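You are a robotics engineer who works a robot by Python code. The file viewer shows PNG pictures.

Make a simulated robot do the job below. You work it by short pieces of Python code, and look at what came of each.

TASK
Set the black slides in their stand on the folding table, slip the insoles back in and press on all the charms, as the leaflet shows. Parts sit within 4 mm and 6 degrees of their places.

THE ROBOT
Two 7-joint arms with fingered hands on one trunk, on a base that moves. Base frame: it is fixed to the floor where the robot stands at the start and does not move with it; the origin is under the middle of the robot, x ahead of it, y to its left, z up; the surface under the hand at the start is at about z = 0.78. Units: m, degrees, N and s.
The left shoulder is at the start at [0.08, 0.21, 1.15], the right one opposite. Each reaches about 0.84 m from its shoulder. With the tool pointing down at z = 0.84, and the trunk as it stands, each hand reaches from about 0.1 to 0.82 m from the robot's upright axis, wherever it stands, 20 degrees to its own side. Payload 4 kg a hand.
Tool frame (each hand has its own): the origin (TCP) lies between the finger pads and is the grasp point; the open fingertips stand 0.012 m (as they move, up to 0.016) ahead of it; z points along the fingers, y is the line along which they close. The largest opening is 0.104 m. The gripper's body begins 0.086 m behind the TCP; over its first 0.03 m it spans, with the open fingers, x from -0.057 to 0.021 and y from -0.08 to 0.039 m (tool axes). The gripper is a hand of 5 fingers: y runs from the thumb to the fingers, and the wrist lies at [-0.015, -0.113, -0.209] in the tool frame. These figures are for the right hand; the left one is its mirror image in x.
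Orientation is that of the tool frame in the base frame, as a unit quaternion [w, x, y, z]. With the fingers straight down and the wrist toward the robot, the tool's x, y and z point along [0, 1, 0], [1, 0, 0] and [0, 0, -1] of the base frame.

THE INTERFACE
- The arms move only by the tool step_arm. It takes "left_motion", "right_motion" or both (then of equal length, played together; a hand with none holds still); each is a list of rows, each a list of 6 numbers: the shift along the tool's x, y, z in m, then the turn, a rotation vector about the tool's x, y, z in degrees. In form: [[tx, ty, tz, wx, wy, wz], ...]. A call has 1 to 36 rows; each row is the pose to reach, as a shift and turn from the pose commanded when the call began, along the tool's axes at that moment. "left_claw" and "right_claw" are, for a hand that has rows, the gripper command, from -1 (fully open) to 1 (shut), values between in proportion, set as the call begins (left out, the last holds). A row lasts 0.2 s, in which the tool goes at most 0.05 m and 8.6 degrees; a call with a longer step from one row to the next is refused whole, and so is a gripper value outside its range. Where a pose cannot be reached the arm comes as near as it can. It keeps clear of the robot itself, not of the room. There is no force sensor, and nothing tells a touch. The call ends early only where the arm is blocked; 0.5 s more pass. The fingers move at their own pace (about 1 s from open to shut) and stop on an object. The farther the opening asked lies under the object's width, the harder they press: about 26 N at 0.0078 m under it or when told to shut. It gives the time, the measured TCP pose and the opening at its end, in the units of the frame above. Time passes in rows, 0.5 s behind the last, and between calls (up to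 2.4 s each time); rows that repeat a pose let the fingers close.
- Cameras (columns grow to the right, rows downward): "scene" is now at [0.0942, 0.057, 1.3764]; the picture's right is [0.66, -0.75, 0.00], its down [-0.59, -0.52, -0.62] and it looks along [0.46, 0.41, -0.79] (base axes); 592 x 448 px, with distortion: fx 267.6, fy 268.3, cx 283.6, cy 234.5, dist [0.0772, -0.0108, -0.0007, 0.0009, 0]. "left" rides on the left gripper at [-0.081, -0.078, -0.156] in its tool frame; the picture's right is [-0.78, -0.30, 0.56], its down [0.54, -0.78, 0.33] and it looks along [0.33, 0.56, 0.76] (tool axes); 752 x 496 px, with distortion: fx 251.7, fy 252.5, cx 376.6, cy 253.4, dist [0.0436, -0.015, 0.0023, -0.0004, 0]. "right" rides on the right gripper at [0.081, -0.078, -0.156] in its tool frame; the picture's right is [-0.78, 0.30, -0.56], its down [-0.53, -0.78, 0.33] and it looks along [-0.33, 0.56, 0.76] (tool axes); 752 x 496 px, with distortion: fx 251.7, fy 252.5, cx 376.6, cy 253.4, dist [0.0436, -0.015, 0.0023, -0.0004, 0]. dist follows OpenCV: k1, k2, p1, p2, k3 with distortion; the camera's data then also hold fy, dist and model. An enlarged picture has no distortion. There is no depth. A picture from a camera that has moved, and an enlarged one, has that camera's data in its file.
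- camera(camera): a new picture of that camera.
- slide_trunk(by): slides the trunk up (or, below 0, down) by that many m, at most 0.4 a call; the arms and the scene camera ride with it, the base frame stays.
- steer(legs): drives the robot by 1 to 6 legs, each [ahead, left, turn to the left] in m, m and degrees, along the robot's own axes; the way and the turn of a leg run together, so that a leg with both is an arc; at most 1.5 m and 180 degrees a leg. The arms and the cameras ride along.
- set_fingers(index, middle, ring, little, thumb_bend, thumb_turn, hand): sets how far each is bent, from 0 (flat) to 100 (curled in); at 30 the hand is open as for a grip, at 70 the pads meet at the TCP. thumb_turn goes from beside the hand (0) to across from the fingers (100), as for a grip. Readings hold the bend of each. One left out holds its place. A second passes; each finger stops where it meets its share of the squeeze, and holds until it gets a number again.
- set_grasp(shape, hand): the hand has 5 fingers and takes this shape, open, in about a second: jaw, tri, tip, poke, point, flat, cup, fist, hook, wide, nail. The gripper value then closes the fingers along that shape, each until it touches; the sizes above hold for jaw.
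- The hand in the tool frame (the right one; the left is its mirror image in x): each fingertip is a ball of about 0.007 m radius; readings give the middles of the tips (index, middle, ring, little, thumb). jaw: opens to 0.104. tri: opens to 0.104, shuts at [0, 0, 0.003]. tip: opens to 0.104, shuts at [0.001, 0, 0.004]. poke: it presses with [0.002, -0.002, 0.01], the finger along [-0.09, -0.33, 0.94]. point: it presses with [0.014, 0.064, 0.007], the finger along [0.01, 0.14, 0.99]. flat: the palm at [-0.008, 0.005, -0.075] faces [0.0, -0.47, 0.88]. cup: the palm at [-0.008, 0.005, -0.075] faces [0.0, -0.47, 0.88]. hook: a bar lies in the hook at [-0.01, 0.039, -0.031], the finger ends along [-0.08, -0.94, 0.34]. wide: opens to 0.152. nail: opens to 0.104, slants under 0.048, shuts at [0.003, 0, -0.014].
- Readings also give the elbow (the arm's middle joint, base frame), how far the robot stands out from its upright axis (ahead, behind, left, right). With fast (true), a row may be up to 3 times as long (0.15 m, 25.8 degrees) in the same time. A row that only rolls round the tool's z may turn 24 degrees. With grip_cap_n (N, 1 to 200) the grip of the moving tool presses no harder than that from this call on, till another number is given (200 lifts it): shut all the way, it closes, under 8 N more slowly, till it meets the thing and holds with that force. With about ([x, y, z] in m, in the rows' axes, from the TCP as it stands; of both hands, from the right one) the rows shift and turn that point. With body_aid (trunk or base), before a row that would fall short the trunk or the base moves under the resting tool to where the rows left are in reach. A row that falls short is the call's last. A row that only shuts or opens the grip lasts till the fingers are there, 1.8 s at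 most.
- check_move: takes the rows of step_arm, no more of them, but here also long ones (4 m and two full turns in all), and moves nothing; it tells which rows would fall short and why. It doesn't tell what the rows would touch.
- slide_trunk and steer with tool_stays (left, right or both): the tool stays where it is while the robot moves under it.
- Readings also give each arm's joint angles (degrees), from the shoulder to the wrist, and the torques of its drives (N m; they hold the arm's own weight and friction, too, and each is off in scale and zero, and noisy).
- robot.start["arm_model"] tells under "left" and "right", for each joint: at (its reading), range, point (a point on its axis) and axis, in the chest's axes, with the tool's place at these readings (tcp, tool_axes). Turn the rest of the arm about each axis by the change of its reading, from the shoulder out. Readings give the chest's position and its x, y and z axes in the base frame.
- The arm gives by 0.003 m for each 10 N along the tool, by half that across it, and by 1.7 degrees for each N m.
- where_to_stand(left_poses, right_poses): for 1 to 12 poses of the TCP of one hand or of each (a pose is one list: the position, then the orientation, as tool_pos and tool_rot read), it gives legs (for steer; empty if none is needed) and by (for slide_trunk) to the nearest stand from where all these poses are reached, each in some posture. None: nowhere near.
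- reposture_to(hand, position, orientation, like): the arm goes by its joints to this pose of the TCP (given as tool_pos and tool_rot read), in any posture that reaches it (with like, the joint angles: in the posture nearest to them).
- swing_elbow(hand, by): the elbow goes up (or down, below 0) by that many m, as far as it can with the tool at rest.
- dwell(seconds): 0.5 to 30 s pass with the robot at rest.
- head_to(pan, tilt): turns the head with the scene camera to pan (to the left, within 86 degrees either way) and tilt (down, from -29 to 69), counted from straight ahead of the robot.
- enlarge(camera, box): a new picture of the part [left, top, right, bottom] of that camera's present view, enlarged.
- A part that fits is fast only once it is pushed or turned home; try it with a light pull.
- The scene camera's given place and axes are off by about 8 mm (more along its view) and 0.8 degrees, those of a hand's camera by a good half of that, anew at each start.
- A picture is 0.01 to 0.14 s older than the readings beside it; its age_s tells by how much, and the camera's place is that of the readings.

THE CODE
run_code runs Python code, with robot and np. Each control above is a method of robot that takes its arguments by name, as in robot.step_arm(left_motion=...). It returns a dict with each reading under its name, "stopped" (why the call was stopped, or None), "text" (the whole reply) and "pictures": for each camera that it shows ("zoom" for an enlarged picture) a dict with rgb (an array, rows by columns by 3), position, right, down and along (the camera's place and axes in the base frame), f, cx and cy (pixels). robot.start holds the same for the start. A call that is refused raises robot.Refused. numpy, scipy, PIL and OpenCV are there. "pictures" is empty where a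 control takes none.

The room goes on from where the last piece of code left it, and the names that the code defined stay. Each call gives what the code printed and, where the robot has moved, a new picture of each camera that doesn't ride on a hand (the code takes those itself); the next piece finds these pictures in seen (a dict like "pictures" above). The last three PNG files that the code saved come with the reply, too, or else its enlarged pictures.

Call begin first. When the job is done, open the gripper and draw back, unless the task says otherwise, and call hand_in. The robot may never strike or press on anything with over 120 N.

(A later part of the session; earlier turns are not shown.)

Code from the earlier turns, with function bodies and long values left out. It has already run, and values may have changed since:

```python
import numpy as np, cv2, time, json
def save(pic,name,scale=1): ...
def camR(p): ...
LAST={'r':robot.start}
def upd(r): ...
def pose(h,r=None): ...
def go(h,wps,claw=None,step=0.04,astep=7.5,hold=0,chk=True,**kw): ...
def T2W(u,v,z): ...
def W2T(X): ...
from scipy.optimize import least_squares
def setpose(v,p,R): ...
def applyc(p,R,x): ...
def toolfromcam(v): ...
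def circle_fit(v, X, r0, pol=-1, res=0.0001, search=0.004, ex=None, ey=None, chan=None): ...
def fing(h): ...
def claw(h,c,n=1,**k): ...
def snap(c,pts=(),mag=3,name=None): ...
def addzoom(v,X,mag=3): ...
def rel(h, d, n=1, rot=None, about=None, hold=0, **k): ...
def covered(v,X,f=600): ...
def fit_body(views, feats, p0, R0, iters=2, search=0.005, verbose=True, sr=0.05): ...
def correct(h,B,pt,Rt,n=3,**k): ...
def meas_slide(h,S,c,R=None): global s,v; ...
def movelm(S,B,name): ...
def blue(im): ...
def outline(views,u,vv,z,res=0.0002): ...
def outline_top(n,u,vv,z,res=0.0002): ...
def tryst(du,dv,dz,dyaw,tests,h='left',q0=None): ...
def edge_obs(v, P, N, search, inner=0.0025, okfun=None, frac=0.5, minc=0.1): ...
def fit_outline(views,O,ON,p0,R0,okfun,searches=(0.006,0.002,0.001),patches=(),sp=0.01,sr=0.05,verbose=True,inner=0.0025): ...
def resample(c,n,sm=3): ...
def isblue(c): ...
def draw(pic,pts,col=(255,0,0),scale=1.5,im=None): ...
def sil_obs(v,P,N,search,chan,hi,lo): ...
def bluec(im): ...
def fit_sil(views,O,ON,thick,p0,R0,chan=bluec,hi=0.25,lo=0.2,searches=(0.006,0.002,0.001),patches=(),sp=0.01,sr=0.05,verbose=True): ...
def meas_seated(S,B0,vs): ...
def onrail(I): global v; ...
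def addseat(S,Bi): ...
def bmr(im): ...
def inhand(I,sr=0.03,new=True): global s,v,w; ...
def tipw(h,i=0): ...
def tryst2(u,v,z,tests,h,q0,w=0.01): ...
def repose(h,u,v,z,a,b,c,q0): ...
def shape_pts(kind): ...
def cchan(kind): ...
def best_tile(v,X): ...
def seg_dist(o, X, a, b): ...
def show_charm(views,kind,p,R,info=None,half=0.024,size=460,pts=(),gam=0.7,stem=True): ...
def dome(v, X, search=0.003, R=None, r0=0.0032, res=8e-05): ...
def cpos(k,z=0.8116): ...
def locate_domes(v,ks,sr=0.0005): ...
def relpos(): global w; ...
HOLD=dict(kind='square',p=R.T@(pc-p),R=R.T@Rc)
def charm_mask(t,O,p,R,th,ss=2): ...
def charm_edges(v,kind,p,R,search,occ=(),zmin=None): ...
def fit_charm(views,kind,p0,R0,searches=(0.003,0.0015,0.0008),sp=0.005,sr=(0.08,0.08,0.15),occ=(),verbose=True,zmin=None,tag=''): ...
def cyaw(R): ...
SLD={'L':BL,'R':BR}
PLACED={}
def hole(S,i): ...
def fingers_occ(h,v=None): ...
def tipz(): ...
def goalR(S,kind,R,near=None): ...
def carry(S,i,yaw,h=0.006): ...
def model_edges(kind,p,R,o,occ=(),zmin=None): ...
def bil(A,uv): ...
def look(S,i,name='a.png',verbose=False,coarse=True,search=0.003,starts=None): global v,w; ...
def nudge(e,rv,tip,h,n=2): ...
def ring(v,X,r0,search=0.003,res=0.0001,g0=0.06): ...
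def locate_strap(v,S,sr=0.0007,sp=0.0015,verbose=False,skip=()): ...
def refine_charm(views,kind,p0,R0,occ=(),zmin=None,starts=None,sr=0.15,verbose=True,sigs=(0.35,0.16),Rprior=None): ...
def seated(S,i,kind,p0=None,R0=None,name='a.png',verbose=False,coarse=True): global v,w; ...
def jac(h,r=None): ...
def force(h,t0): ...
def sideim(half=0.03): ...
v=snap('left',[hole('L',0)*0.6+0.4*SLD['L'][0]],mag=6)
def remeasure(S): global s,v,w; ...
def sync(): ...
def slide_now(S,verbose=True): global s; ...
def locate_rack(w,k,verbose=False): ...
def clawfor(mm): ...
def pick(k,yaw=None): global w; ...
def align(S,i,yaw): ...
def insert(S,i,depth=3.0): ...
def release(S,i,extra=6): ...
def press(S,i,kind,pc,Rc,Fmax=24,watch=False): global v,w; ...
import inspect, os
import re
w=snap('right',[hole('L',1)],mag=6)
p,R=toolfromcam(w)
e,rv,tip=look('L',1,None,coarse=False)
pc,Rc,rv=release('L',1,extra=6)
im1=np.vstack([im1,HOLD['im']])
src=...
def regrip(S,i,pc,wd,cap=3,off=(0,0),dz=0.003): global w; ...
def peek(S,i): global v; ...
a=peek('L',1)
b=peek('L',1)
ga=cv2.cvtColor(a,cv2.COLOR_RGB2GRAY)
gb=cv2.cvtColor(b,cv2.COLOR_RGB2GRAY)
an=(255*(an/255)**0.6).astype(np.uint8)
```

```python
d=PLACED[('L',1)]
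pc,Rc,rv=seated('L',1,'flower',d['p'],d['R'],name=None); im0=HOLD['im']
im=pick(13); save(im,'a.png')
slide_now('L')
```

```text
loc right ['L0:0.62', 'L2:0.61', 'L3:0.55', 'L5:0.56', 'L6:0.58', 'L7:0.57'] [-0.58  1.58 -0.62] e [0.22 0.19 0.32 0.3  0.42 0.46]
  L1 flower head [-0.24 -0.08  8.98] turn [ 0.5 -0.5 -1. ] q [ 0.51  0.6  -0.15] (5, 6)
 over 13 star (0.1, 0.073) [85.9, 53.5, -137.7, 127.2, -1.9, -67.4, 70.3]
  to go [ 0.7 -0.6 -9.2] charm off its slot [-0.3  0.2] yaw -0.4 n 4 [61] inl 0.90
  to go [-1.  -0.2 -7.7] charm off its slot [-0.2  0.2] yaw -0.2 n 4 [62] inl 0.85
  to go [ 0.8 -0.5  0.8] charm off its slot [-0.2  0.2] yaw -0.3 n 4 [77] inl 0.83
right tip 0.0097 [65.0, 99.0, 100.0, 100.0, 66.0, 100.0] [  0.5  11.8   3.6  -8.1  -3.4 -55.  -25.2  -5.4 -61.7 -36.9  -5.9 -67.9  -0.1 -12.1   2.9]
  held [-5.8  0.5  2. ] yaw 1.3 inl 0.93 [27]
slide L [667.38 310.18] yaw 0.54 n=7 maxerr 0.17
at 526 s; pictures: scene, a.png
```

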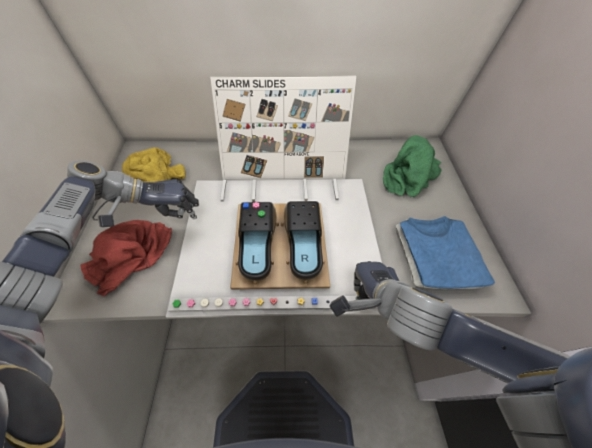

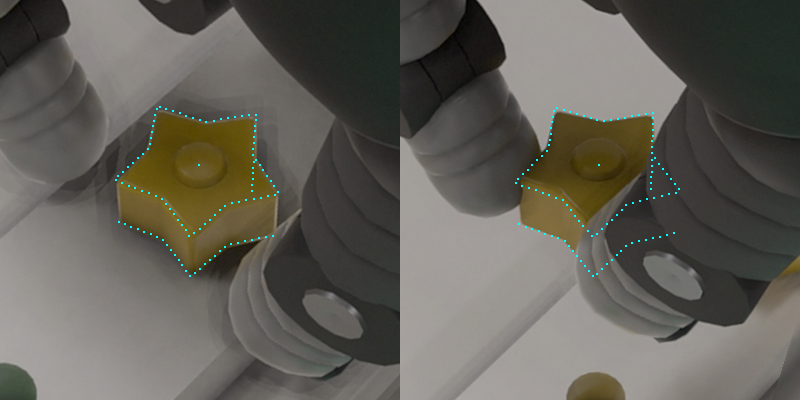

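```python
save(align('L',2,18),'a.png')
print(LAST['r']['right_joint angles'])
```

```text
!! right stopped None err mm [ 3.4 -0.8 -3.1]
right T=[694.8 288.  900.1] ypr=[17.2  0.7  0.8] open=7.2 (0.099, 0.263) [9.1, 60.7, -77.1, 72.9, 31.6, -64.8, 48.1]
  tip-hole [-2.06  0.84  6.41] head [-1.2  -0.12 20.85] turn [-3.7 -3.5  2.4] inhand [-6.4  0.5  2.4] q [0.59 0.51 0.12] (4, 4)
  tip-hole [1.09 0.72 3.36] head [ 1.22  0.68 17.86] turn [-0.1 -0.5  0. ] inhand [-6.3  0.5  2.2] q [0.6  0.53 0.35] (5, 4)
  tip-hole [-0.42  0.16  2.53] head [-0.15  0.11 17.03] turn [-0.2 -1.1  0.6] inhand [-6.2  0.6  2.2] q [0.6  0.53 0.05] (5, 4)
[8.5, 60.7, -79.4, 73.5, 27.8, -64.5, 47.6]
at 534 s; pictures: scene, a.png
```

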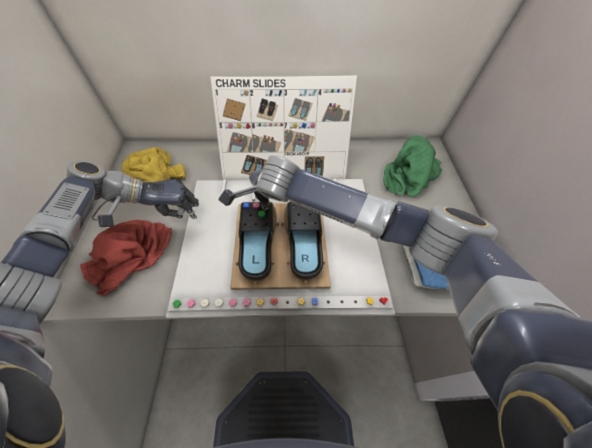

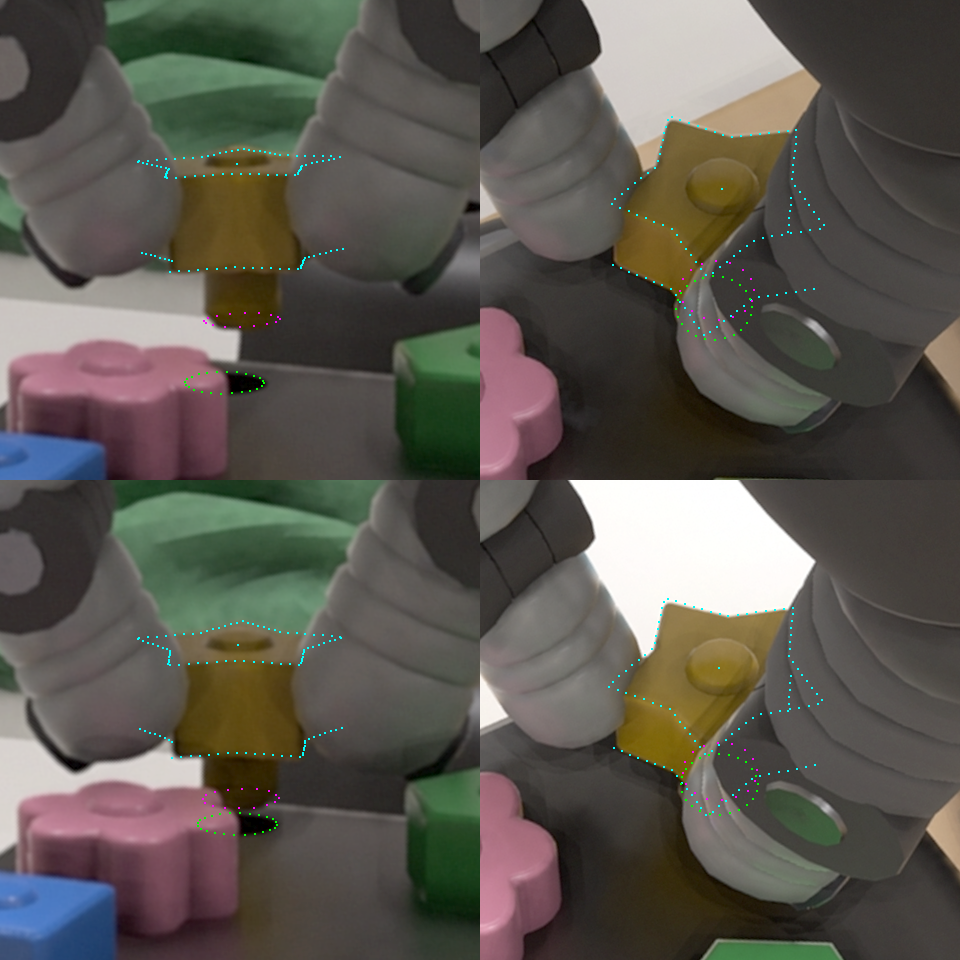

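```python
src='''
def put(S,i,extra=4):
    e,rv=insert(S,i)
    for it in range(2):
        if np.hypot(*e[:2])<0.9 and -2.6<e[2]<-0.8 or (np.hypot(*e[:2])<0.9 and e[2]<-0.8 and abs(rv[2])>2.5 and HOLD['kind']!='round'):
            e,rv,tip=HOLD['last']; nudge(e*[0,0,1],rv*[0,0,1]*(abs(rv[2])>1.5),tip,-3.2,n=2); e,rv,tip=look(S,i,None,coarse=False); HOLD['last']=(e,rv,tip)
    im1=HOLD['im']
    if np.hypot(*e[:2])<0.95 and e[2]<-2:
        release(S,i,extra=extra); im1=np.vstack([im1,HOLD['im']]); HOLD['rel']=True
    return im1
'''
open('lib27.py','w').write(src); exec(src)
save(put('L',2,extra=1),'a.png')
```

```text
tip-hole [-0.31 -0.   -3.03] head [ 0.01  0.06 11.47] turn [ 0.3 -1.2  1.4] inhand [-6.2  0.6  2.3] q [0.5 0.5 0.1] (5, 4)
  F [-0.4 -0.6  2.1]
  L2 star head [0.1  0.17 8.97] turn [1.4 1.3 2.4] q [0.51 0.6  0.29] (6, 4)
at 539 s; pictures: scene, a.png
```

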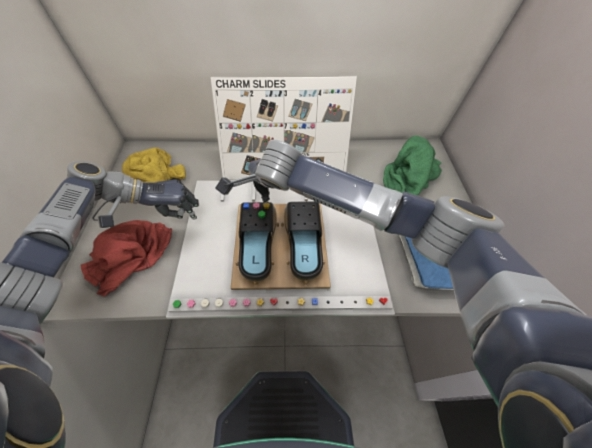

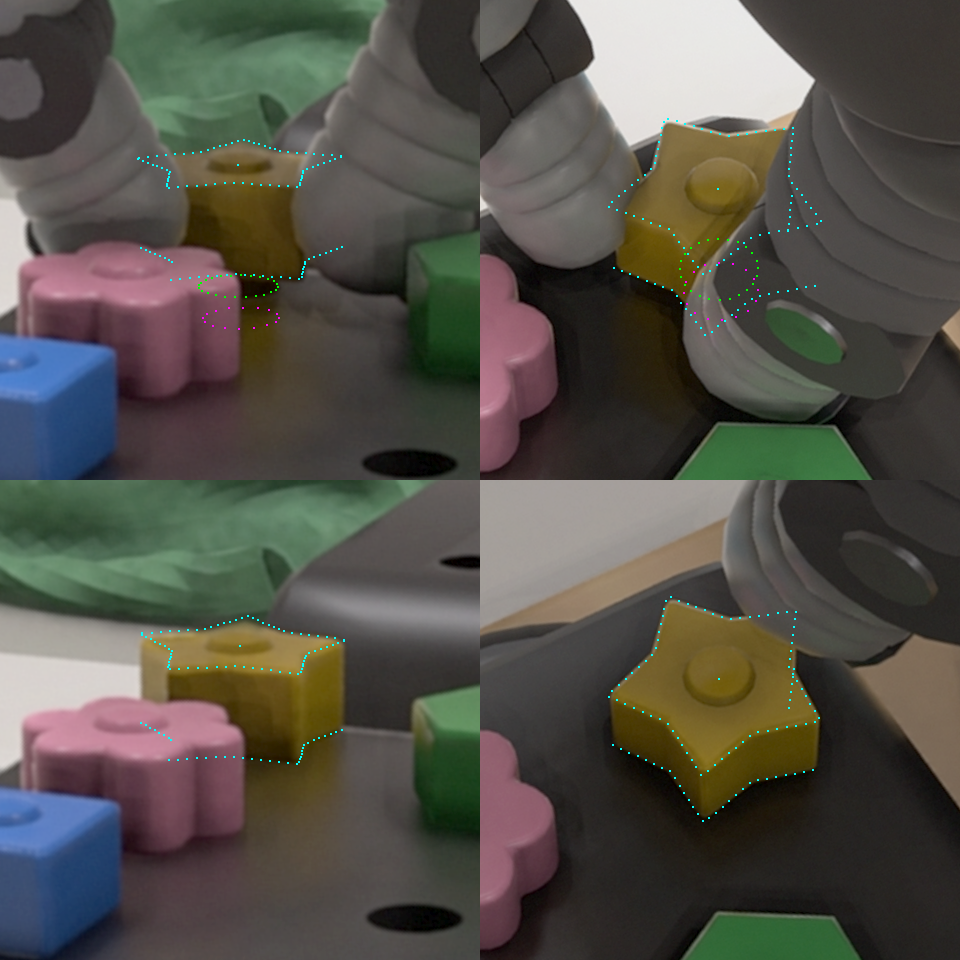

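```python
press('L',2,'star',HOLD['pc'],HOLD['Rc']); save(HOLD['im'],'a.png')
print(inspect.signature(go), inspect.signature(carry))
for f in os.listdir('.'):
    if f.startswith('lib'):
        t=open(f).read()
        for nm in ['def go(','def carry(','def fit_charm(','def wall(','def dome(']:
            if nm in t:
                k=t.index(nm); k2=t.find('\ndef ',k+5); print('#',f); print(t[k:k2 if k2>0 else None])
```

```text
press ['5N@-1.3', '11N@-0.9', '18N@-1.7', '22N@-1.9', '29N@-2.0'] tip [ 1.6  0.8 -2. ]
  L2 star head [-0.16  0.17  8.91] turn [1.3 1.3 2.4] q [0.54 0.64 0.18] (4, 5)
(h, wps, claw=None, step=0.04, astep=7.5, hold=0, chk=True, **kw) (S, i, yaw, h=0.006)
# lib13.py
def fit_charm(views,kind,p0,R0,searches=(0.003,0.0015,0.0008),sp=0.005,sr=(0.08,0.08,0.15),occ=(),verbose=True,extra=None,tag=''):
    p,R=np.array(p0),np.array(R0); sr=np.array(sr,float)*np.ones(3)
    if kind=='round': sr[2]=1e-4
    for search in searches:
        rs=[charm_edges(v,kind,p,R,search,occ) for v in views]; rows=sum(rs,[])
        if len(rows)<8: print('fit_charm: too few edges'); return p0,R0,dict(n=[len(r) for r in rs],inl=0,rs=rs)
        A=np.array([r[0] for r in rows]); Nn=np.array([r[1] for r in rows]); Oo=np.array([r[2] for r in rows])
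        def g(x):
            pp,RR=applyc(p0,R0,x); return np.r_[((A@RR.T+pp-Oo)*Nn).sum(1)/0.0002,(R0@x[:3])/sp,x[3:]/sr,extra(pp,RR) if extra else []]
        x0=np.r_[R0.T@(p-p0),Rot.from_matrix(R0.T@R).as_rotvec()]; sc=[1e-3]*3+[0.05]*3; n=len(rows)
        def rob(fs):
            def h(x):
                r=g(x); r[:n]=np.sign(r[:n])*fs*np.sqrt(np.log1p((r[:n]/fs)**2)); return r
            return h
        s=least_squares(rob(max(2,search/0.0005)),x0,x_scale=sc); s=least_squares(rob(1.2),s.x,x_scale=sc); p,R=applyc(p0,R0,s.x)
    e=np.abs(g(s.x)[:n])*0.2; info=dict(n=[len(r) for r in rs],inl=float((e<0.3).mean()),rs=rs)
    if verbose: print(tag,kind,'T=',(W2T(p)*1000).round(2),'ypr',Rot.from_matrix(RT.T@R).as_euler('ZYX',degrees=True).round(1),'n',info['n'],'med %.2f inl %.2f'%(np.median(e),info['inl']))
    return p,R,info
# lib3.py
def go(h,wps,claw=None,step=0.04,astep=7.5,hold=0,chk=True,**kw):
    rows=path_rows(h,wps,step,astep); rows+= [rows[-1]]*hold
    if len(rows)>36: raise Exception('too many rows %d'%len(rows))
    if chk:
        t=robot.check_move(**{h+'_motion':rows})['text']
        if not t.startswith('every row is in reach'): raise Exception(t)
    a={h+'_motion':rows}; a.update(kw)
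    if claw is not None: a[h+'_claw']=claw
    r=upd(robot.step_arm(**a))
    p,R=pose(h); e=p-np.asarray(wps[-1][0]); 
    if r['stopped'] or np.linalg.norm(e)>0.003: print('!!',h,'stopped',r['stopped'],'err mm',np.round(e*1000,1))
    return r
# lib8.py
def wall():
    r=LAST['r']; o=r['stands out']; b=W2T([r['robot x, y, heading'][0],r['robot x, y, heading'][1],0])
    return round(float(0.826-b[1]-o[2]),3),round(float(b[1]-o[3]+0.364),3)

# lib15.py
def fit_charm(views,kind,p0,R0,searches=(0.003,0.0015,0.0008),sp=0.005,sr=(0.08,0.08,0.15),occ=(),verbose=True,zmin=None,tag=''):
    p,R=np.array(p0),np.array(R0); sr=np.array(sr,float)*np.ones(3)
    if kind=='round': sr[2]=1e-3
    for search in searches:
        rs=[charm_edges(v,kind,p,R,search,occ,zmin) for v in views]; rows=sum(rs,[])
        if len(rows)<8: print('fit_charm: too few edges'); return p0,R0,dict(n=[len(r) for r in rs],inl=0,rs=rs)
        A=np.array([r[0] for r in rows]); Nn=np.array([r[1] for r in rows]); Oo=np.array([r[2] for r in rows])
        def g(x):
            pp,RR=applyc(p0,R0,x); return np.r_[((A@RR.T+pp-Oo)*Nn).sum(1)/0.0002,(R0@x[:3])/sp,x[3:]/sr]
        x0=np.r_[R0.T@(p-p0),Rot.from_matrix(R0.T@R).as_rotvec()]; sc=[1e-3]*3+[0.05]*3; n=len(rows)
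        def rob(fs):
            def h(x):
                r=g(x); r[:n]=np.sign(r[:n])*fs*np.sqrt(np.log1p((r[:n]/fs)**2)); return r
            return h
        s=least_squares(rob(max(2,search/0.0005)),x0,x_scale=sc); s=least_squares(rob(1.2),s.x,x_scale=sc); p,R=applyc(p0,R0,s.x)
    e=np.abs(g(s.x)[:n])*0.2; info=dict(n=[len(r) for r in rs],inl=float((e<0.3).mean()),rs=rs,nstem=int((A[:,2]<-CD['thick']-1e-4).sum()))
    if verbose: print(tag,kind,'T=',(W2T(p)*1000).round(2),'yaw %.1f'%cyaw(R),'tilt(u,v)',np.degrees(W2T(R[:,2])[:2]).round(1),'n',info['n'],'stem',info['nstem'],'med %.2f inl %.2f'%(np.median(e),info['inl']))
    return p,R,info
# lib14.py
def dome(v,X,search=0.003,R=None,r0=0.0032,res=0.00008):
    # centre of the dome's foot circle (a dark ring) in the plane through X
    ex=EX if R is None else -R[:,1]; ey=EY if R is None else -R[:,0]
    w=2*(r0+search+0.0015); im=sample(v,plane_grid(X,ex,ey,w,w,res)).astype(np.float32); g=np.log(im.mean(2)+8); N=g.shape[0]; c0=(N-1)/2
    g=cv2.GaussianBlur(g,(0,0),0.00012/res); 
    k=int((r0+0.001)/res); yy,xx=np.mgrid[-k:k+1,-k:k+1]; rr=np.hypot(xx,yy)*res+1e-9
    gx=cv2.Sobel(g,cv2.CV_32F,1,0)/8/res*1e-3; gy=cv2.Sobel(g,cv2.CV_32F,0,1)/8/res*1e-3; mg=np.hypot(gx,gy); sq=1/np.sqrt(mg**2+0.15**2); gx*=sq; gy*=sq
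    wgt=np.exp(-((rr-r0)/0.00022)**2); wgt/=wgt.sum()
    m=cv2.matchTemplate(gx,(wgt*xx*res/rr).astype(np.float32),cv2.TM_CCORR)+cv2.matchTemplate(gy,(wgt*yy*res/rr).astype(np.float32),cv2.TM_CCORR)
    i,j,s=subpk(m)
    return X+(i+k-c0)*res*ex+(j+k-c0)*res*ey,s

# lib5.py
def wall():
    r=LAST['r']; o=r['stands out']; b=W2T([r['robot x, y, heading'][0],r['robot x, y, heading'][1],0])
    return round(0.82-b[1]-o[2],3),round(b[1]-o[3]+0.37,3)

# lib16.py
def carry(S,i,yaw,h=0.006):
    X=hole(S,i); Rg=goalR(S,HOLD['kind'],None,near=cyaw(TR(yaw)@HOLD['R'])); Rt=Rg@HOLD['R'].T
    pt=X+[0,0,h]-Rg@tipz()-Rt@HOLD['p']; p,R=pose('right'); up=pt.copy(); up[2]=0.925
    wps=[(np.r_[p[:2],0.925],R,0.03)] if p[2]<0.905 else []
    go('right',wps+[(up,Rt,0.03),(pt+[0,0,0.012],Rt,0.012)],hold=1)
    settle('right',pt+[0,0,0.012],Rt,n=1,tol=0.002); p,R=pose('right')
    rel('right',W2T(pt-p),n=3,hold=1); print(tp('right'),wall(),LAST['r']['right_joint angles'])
at 551 s; pictures: scene, a.png
```

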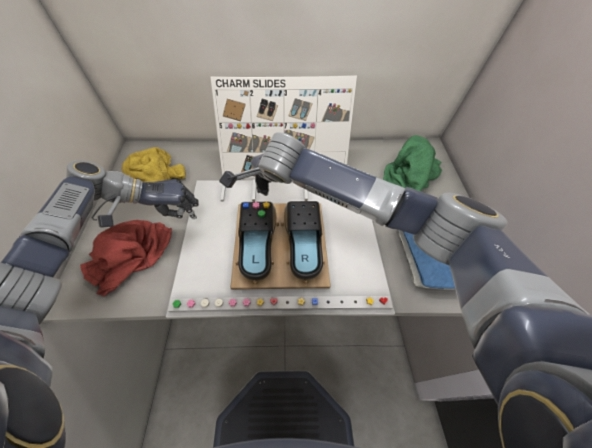

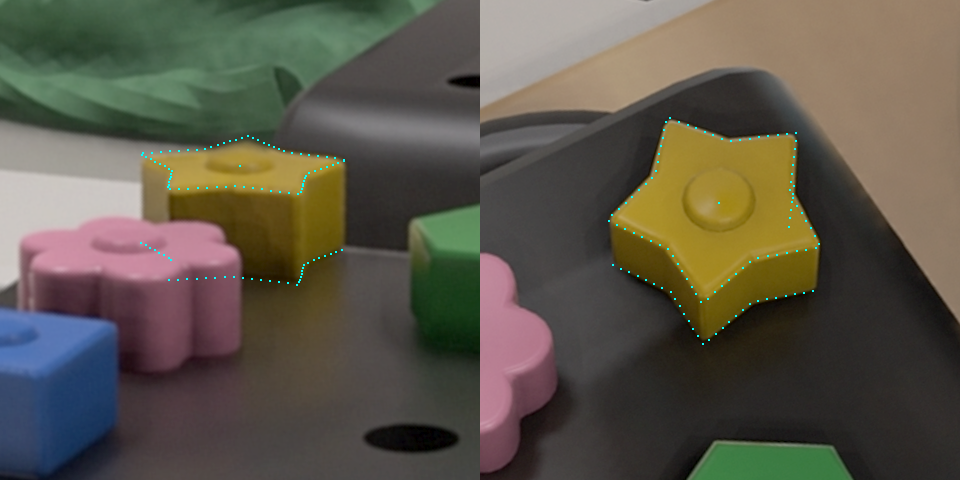

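```python
im=pick(3,yaw=45); save(im,'a.png')
slide_now('L')
```

```text
!! right stopped None err mm [-2.6  2.1  2.6]
 over 3 round (0.099, 0.325) [-0.8, 48.4, -92.9, 94.7, 17.9, -68.6, 56.6]
  to go [ 0.3 -0.3 -7.5] charm off its slot [-0.7 -0.3] yaw 0.0 n 0 [70] inl 0.67
  to go [-0.7  1.1 -6.2] charm off its slot [-0.7 -0.9] yaw -0.0 n 0 [69] inl 0.75
  to go [ 0.1 -0.4 -0.4] charm off its slot [-0.6 -0.2] yaw 0.0 n 0 [58] inl 0.64
right tip 0.0157 [64.0, 100.0, 100.0, 100.0, 64.0, 100.0] [  0.8  13.5   4.7  -8.   -2.3 -58.8 -24.9  -5.1 -66.7 -37.3  -4.6 -71.    0.3 -14.6   2.9]
  held [-0.6  1.4  5.8] yaw -0.1 inl 1.00 [51]
slide L [668.42 310.71] yaw 0.75 n=8 maxerr 0.13
at 563 s; pictures: scene, a.png
```

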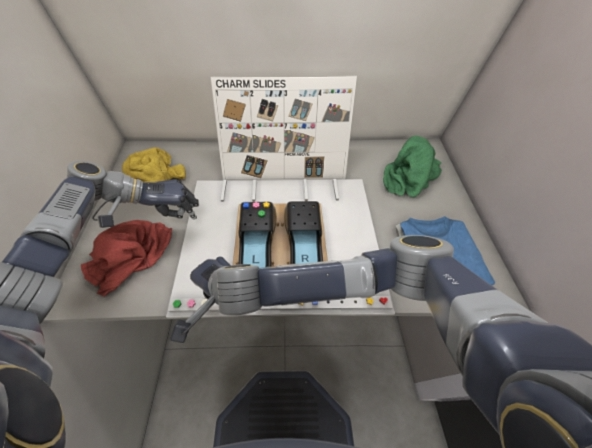

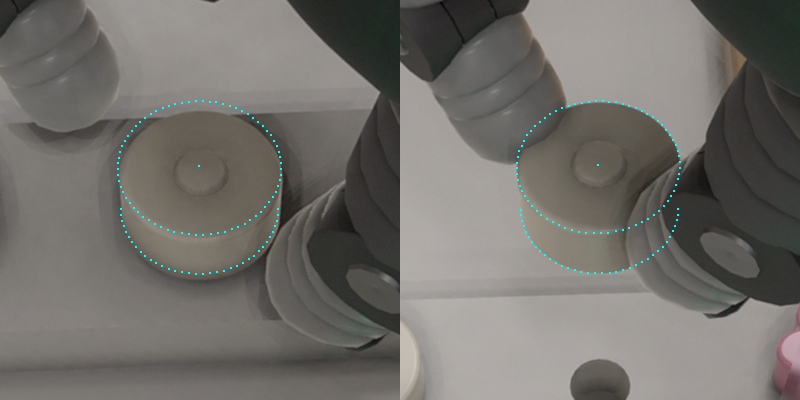

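```python
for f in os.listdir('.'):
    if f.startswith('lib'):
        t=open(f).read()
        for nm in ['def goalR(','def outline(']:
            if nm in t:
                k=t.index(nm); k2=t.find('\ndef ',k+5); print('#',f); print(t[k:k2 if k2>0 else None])
carry('L',3,45,h=0.007)
e,rv,tip=look('L',3,'a.png',search=0.004)
```

```text
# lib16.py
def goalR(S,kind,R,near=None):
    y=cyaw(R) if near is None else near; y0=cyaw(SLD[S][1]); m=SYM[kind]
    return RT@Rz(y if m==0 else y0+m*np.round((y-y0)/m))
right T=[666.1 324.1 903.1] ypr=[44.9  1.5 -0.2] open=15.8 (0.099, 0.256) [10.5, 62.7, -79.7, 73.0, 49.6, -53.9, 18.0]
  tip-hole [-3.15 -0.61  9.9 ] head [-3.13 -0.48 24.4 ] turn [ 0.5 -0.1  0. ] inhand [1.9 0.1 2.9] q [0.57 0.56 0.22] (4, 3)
at 567 s; pictures: scene, a.png
```

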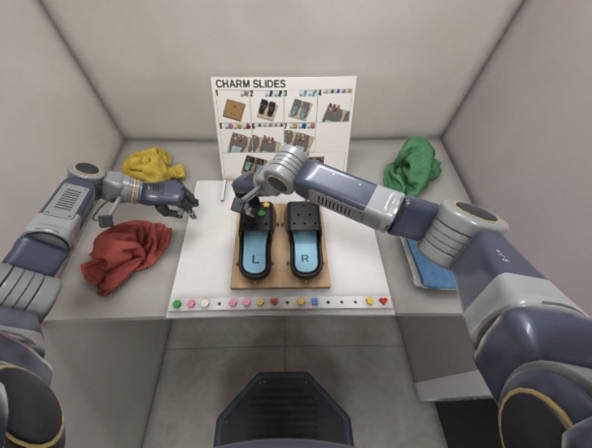

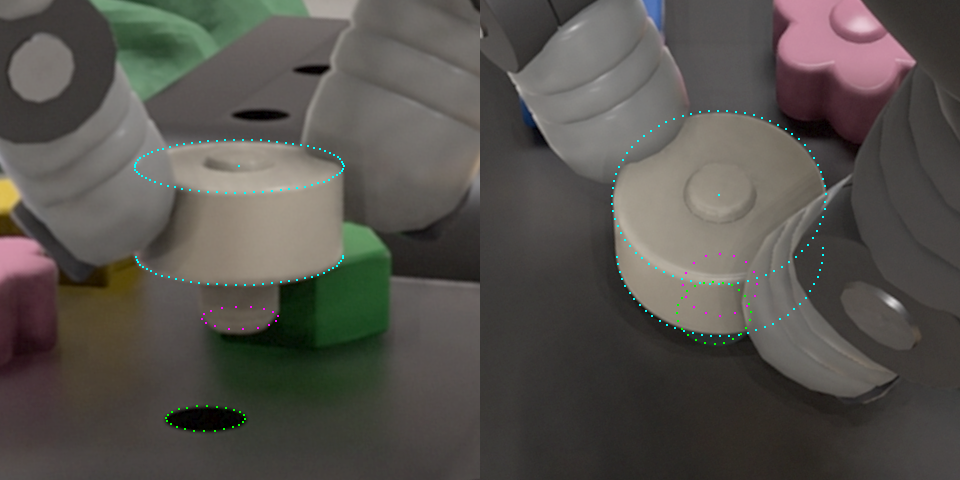

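```python
src='''
def align2(S,i,e,rv,tip):
    nudge(e,rv,tip,2.5,n=3); e,rv,tip=look(S,i,None,coarse=False)
    for it in range(3):
        if np.hypot(*e[:2])<0.65 and np.abs(rv).max()<3 and e[2]<3.6: break
        nudge(e,rv*(np.abs(rv)>2),tip,2.0); e,rv,tip=look(S,i,None,coarse=False)
    HOLD['last']=(e,rv,tip); return HOLD['im']
'''
open('lib28.py','w').write(src); exec(src)
im=align2('L',3,e,rv,tip)
e,rv,tip=HOLD['last']
if np.hypot(*e[:2])<0.7: im=np.vstack([im,put('L',3,extra=2)])
save(im,'a.png')
```

```text
tip-hole [ 0.59 -0.83  2.71] head [ 0.56 -0.74 17.21] turn [ 0.4  0.1 -0. ] inhand [1.3 0.3 3.6] q [ 0.58  0.57 -0.  ] (3, 2)
  tip-hole [ 0.31 -0.53  2.25] head [ 0.28 -0.18 16.75] turn [ 1.4  0.1 -0. ] inhand [0.6 0.5 3.5] q [0.59 0.58 0.09] (4, 2)
  tip-hole [ 0.52 -0.18 -2.01] head [ 0.66  0.11 12.49] turn [ 1.1 -0.6  0. ] inhand [0.5 0.5 3.7] q [0.63 0.6  0.06] (4, 2)
  F [-1.3 -1.   1.8]
  tip-hole [ 0.39 -0.1  -3.58] head [ 0.51  0.11 10.92] turn [ 0.8 -0.5  0. ] inhand [0.7 0.3 3.4] q [ 0.62  0.6  -0.03] (3, 2)
  L3 round head [0.23 0.26 8.9 ] turn [ 0.6  0.7 -0. ] q [0.65 0.67 0.18] (5, 5)
at 574 s; pictures: scene, a.png
```

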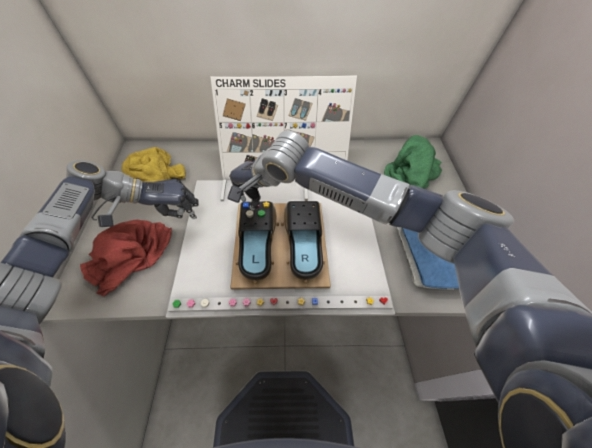

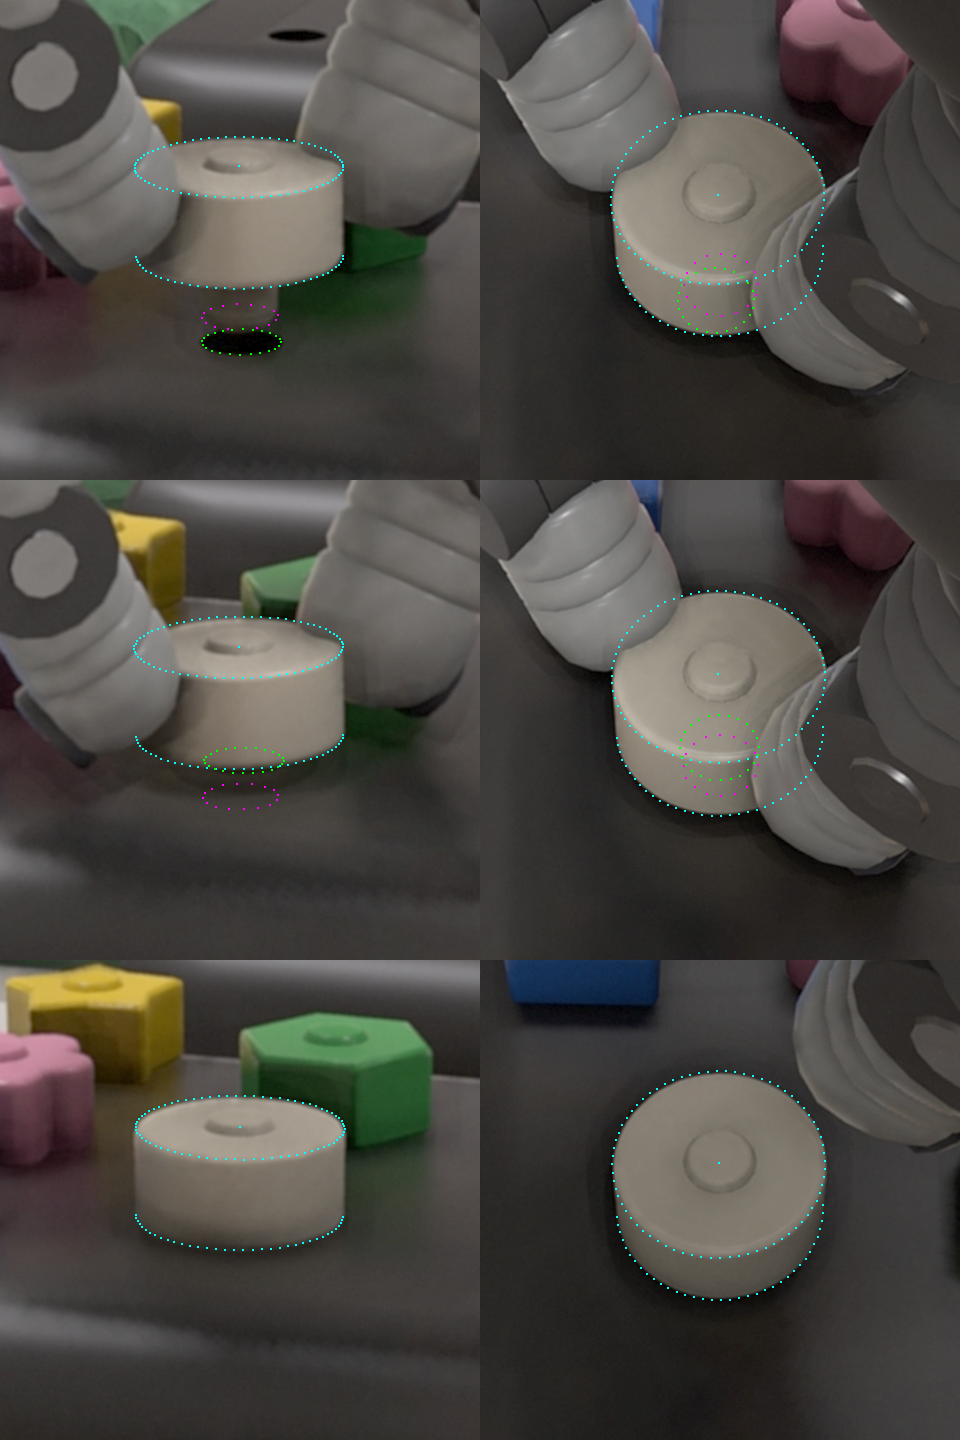

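```python
press('L',3,'round',HOLD['pc'],HOLD['Rc']); save(HOLD['im'],'a.png')
fs=sorted([f for f in os.listdir('.') if f.startswith('lib')],key=lambda f:int(re.sub(r'\D','',f) or 0))
def showdef(nm):
    out=None
    for f in fs:
        t=open(f).read()
        if 'def '+nm+'(' in t:
            k=t.rindex('def '+nm+'('); k2=t.find('\ndef ',k+5); out='# '+f+'\n'+t[k:k2 if k2>0 else None]
    print(out)
for nm in ['snap','pnp','setpose','charm_edges','toolfromcam','fingers_occ','covered']: showdef(nm)
```

```text
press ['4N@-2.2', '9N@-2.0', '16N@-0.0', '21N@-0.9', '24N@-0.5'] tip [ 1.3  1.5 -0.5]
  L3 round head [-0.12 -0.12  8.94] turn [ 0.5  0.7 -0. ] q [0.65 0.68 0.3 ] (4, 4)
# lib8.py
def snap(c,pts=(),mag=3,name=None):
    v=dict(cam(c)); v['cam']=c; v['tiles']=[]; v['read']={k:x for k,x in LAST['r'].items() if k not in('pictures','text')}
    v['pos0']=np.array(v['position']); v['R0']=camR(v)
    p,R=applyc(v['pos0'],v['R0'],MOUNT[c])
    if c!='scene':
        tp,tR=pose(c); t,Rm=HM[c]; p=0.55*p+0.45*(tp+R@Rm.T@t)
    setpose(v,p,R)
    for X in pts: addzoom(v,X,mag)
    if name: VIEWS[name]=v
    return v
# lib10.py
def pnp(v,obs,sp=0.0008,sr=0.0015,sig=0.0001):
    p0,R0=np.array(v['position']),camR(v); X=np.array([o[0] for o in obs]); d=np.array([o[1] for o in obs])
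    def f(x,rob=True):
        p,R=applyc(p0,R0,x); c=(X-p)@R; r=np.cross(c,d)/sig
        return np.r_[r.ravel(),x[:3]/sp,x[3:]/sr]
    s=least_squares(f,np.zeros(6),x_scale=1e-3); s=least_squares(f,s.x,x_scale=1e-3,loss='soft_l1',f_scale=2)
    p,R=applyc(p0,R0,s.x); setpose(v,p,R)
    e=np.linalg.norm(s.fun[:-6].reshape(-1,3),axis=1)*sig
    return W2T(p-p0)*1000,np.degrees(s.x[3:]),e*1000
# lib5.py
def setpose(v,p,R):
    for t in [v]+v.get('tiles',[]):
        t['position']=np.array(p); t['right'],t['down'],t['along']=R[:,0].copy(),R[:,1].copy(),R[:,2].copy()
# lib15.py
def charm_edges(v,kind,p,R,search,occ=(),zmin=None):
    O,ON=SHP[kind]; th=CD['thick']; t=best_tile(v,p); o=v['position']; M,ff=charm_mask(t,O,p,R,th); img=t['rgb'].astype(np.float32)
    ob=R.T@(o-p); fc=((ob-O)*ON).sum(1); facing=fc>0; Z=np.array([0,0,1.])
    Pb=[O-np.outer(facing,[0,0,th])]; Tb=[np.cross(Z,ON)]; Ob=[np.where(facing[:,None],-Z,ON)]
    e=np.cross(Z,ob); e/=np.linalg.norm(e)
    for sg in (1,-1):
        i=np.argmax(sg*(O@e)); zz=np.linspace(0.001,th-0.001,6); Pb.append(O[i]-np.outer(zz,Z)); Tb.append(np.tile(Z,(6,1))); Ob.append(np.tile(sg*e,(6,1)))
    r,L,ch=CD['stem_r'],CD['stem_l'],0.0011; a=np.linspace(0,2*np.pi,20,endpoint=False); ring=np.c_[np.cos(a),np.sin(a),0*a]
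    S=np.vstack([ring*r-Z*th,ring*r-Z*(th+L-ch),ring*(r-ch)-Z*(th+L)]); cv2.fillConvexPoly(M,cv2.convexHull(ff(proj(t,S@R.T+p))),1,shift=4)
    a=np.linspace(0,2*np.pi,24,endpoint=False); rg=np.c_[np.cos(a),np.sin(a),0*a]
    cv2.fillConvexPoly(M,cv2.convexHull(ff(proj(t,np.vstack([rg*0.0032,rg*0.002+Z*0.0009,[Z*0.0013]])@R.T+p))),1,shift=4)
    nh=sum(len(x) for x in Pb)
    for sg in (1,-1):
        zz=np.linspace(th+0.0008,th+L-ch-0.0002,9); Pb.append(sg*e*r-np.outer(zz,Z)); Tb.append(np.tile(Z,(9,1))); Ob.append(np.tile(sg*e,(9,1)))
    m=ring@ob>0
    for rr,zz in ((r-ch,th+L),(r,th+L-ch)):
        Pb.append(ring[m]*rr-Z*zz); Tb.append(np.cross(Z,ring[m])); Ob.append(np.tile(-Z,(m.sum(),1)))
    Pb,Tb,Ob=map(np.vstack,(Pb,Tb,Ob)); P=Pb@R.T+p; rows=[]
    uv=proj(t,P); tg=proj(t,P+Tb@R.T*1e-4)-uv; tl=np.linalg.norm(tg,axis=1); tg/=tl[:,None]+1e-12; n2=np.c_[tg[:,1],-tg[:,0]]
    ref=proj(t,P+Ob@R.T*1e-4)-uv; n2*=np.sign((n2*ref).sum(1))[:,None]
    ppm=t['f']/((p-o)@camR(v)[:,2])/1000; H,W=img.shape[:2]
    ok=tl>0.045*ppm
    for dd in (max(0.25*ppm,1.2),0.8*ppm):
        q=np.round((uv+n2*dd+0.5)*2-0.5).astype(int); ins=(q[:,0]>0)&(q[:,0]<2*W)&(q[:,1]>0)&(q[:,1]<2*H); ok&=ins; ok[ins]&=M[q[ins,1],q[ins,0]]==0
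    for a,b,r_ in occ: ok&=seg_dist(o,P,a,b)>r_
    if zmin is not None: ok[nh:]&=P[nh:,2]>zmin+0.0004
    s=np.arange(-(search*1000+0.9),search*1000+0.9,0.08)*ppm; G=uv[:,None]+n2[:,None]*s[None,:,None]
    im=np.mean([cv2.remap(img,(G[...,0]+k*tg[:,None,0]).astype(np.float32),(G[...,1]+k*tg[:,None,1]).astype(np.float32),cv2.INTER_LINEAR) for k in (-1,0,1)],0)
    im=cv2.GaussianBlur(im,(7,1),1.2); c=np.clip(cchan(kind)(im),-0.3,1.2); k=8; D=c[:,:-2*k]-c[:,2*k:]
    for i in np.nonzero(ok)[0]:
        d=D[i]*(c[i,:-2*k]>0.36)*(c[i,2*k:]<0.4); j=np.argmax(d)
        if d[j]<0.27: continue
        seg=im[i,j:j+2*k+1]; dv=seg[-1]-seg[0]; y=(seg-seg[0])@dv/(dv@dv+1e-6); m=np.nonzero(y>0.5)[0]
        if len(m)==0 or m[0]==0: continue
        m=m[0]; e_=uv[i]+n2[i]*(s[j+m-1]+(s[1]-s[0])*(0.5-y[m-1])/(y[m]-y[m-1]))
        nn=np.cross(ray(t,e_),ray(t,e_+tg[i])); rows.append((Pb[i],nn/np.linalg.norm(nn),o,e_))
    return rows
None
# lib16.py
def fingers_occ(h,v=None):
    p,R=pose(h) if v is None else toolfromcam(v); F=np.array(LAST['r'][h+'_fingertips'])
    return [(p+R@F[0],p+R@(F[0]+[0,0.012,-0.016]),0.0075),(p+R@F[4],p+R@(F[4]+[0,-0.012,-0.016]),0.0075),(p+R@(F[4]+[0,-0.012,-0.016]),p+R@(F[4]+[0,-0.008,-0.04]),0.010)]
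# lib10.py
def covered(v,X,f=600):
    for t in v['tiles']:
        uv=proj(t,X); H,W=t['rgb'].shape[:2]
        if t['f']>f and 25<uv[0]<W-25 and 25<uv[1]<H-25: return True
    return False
at 586 s; pictures: scene, a.png
```

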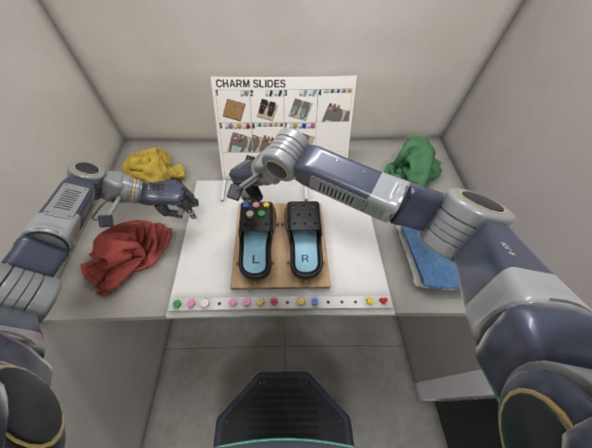

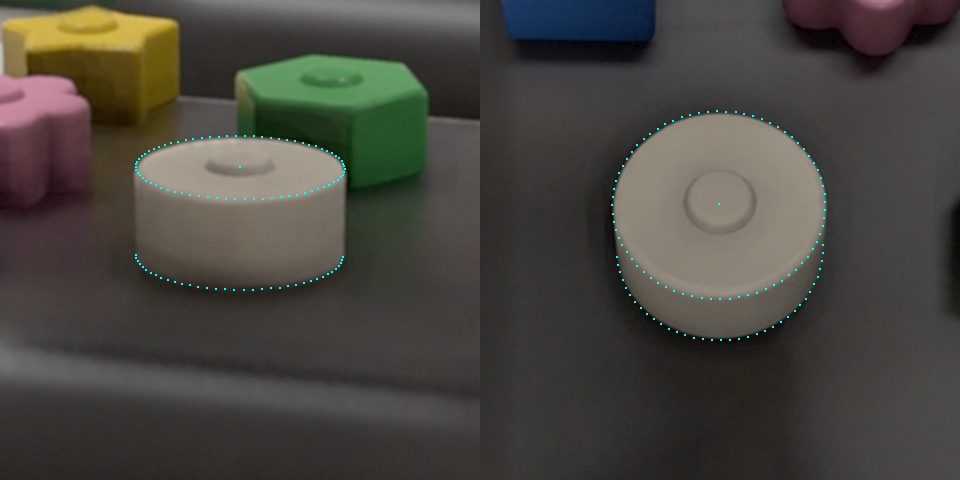

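```python
src='''
def charm_occ(ex=None):
    out=[]
    for k,d in PLACED.items():
        if k==ex: continue
        for a in (0,60,120):
            u=np.array([np.cos(np.radians(a)),np.sin(np.radians(a)),0])*0.0058; c=d['p']-[0,0,0.004]; out.append((c-u,c+u,0.0049))
    return out
def locate_strap(v,S,sr=0.0007,sp=0.0015,verbose=False,skip=(),edges=True):
    obs=[];tags=[]
    for S_ in (S,'R' if S=='L' else 'L'):
        for i in range(8):
            if (S_,i) in skip: continue
            X=hole(S_,i)
            if not covered(v,X,900): continue
            d=X-v['position']; steep=-d[2]/np.linalg.norm(d)
            if (S_,i) in PLACED:
                X=PLACED[(S_,i)]['p']
                if steep<0.65: continue
                Y,sc=dome(v,X,search=0.0025)
                if sc<0.55: continue
            elif steep>0.55:
                Y,sc=ring(v,X,0.00366)
                if sc<0.42: continue
            else:
                Y,r,sc,inl=circle_fit(v,X,0.00366,search=0.004,res=0.00015)
                if not(sc>0.6 and inl>0.55 and abs(r-0.00366)<0.0004): continue
            c=camR(v).T@(Y-v['position']); obs.append((X,c/np.linalg.norm(c),1.0 if S_==S else 0.3)); tags.append(S_+str(i))
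    p0,R0=np.array(v['position']),camR(v)
    X=np.array([o[0] for o in obs]).reshape(-1,3); d=np.array([o[1] for o in obs]).reshape(-1,3); wo=np.array([o[2] for o in obs]).reshape(-1,1)
    x=np.zeros(6); nE=0; fo=fingers_occ('right')
    for search in ((None,0.002,0.0008) if edges else (None,)):
        P=np.zeros((0,3));Nc=np.zeros((0,3));We=np.zeros(0); et=[]
        if search:
            for k,dd in PLACED.items():
                if k[0]!=S or k in skip or not covered(v,dd['p'],900): continue
                rows=charm_edges(v,dd['kind'],dd['p'],dd['R'],search,fo+charm_occ(k),zmin=2.)
                if len(rows)<10: continue
                P=np.vstack([P,np.array([r[0] for r in rows])@dd['R'].T+dd['p']]); Nc=np.vstack([Nc,np.array([r[1] for r in rows])@camR(v)]); We=np.r_[We,np.full(len(rows),0.16)]; et.append(k[1])
        n1=3*len(X); n=n1+len(P)
        if n==0: continue
        def f(x,fs):
            p,R=applyc(p0,R0,x); r1=np.cross((X-p)@R,d)/0.0001; r2=(((P-p)@R)*Nc).sum(1)/0.0001
            if fs is None: return r1,r2
            rb=lambda r:np.sign(r)*fs*np.sqrt(np.log1p((r/fs)**2))
            return np.r_[(rb(r1)*wo).ravel(),rb(r2)*We,x[:3]/sp,x[3:]/sr]
        for fs in (12,3): x=least_squares(f,x,x_scale=1e-3,args=(fs,)).x
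        setpose(v,*applyc(p0,R0,x)); r1,r2=f(x,None); nE=len(et)
    if not obs and not nE: print('locate_strap: nothing seen by',v['cam']); return 0
    e=np.linalg.norm(r1,axis=1)*0.1
    if verbose or (e*(wo[:,0]>0.5)>0.55).any() or (len(r2) and np.median(np.abs(r2))>3): print('  loc',v['cam'],tags,et,(W2T(v['position']-p0)*1000).round(2),'e',e.round(2),'edge med %.2f n=%d'%(np.median(np.abs(r2))*0.1 if len(r2) else 0,len(r2)))
    return int((wo>0.5).sum())*10+nE
'''
open('lib29.py','w').write(src); exec(src)
import time
for c in ('left','right'):
    for ed,sk in ((False,[]),(True,[]),(True,[('L',5),('L',6),('L',7)]+[('R',j) for j in range(8)])):
        t=time.time(); x=snap(c,[SLD['L'][0]],mag=6 if c=='left' else 4); locate_strap(x,'L',verbose=True,skip=sk,edges=ed); print(round(time.time()-t,1))
im=pick(5,yaw=0); save(im,'a.png')
slide_now('L')
```

```text
loc left ['L5', 'L6', 'L7', 'R0', 'R3'] [] [-0.33 -0.02 -0.14] e [0.05 0.01 0.05 0.25 0.21] edge med 0.00 n=0
2.3
  loc left ['L5', 'L6', 'L7', 'R0', 'R3'] [0, 4, 1, 2] [-0.4   0.32  0.04] e [0.04 0.03 0.07 0.17 0.19] edge med 0.08 n=164
2.4
  loc left [] [0, 4, 1, 2] [-0.11 -0.39 -0.1 ] e [] edge med 0.09 n=167
2.7
  loc right ['L4', 'L6', 'L7'] [] [-0.71 -0.85 -0.44] e [0.11 0.21 0.07] edge med 0.00 n=0
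2.3
  loc right ['L4', 'L6', 'L7'] [0, 4, 1, 2, 3] [-0.9  -0.75  0.14] e [0.1  0.34 0.03] edge med 0.13 n=269
3.5
  loc right ['L4'] [0, 4, 1, 2, 3] [-0.6  -0.74 -0.2 ] e [0.16] edge med 0.11 n=270
2.6
!! right stopped None err mm [-0.7 -1.8 -3.4]
 over 5 flower (0.099, 0.326) [-3.5, 41.6, -91.5, 98.0, 4.3, -99.9, 94.7]
  to go [ -0.1  -1.5 -12.1] charm off its slot [-0.2  0.3] yaw -0.6 n 2 [66] inl 0.74
  to go [-0.3  0.7 -6.6] charm off its slot [-0.2  0.3] yaw 0.8 n 2 [64] inl 0.66
  to go [-1.3 -0.3 -0.3] charm off its slot [-0.3  0.4] yaw 0.6 n 3 [54] inl 0.69
  to go [ 0.7 -0.9 -1. ] charm off its slot [-0.2  0.4] yaw -0.8 n 2 [50] inl 0.62
right tip 0.0137 [66.0, 100.0, 100.0, 100.0, 64.0, 100.0] [  1.7  12.6   3.6  -7.7  -1.7 -58.3 -25.3  -3.1 -66.2 -36.7  -4.7 -70.    1.3 -16.7   3.3]
  held [-1.2 -0.1  4.6] yaw -2.7 inl 0.76 [41]
slide L [668.12 310.85] yaw 0.74 n=8 maxerr 0.11
at 597 s; pictures: scene, a.png
```

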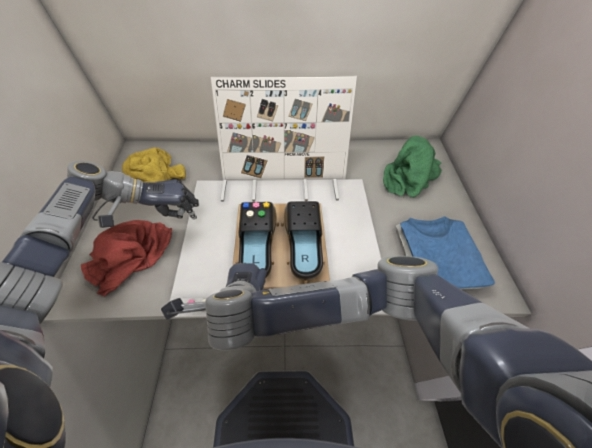

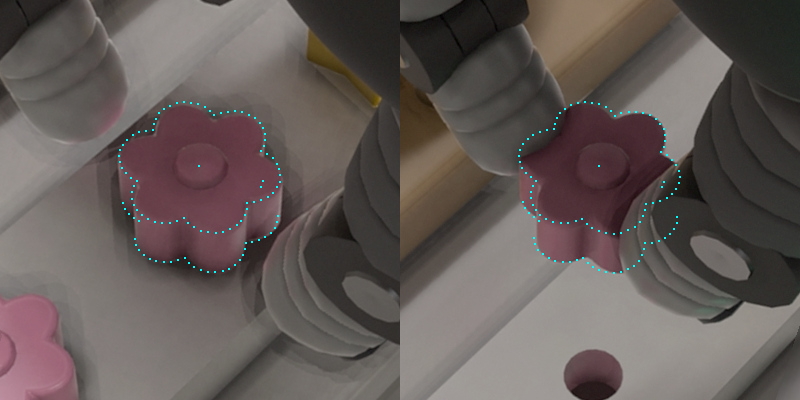

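```python
im=align('L',5,30)
e,rv,tip=HOLD['last']
if np.hypot(*e[:2])<0.7: im=np.vstack([im[480:],put('L',5,extra=3)])
save(im,'a.png')
```

```text
!! right stopped None err mm [-1.2 -3.   0.7]
right T=[639.  339.9 901.9] ypr=[33.5  0.4  0.3] open=14.0 (0.099, 0.278) [6.9, 59.7, -78.9, 78.2, 36.1, -62.6, 38.4]
  tip-hole [-0.1   1.6   8.23] head [ 0.24  1.76 22.73] turn [ 0.6 -1.4 -3.3] inhand [-0.1  0.1  3.3] q [ 0.46  0.41 -0.21] (4, 12)
  tip-hole [-0.71  0.03  2.79] head [-0.27  0.13 17.28] turn [ 0.4 -1.7  0.6] inhand [-0.2  0.3  3.2] q [0.46 0.44 0.08] (4, 2)
  loc right ['L0', 'L7'] [0, 3] [-2.5   2.18  3.84] e [1.09 0.1 ] edge med 1.04 n=66
  tip-hole [-2.34  1.86  6.19] head [-1.35  1.97 20.65] turn [ 0.5 -3.9  1.3] inhand [0.1 0.  2.5] q [0.2  0.46 0.26] (3, 22)
  loc right ['L0'] [3] [-0.19  2.3  -0.85] e [0.03] edge med 0.75 n=38
  tip-hole [1.   1.2  1.51] head [ 0.65  0.97 16.01] turn [-0.9  1.4  0.5] inhand [ 0.6 -0.5  0.7] q [0.44 0.42 0.65] (3, 11)
  loc right ['L0'] [3] [ 0.14  2.48 -0.8 ] e [0.03] edge med 0.84 n=38
  tip-hole [1.14 1.43 1.71] head [ 0.8   1.18 16.2 ] turn [-1.   1.3  0.9] inhand [ 1.1 -0.7  0.3] q [0.43 0.41 0.48] (4, 11)
at 605 s; pictures: scene, a.png
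```

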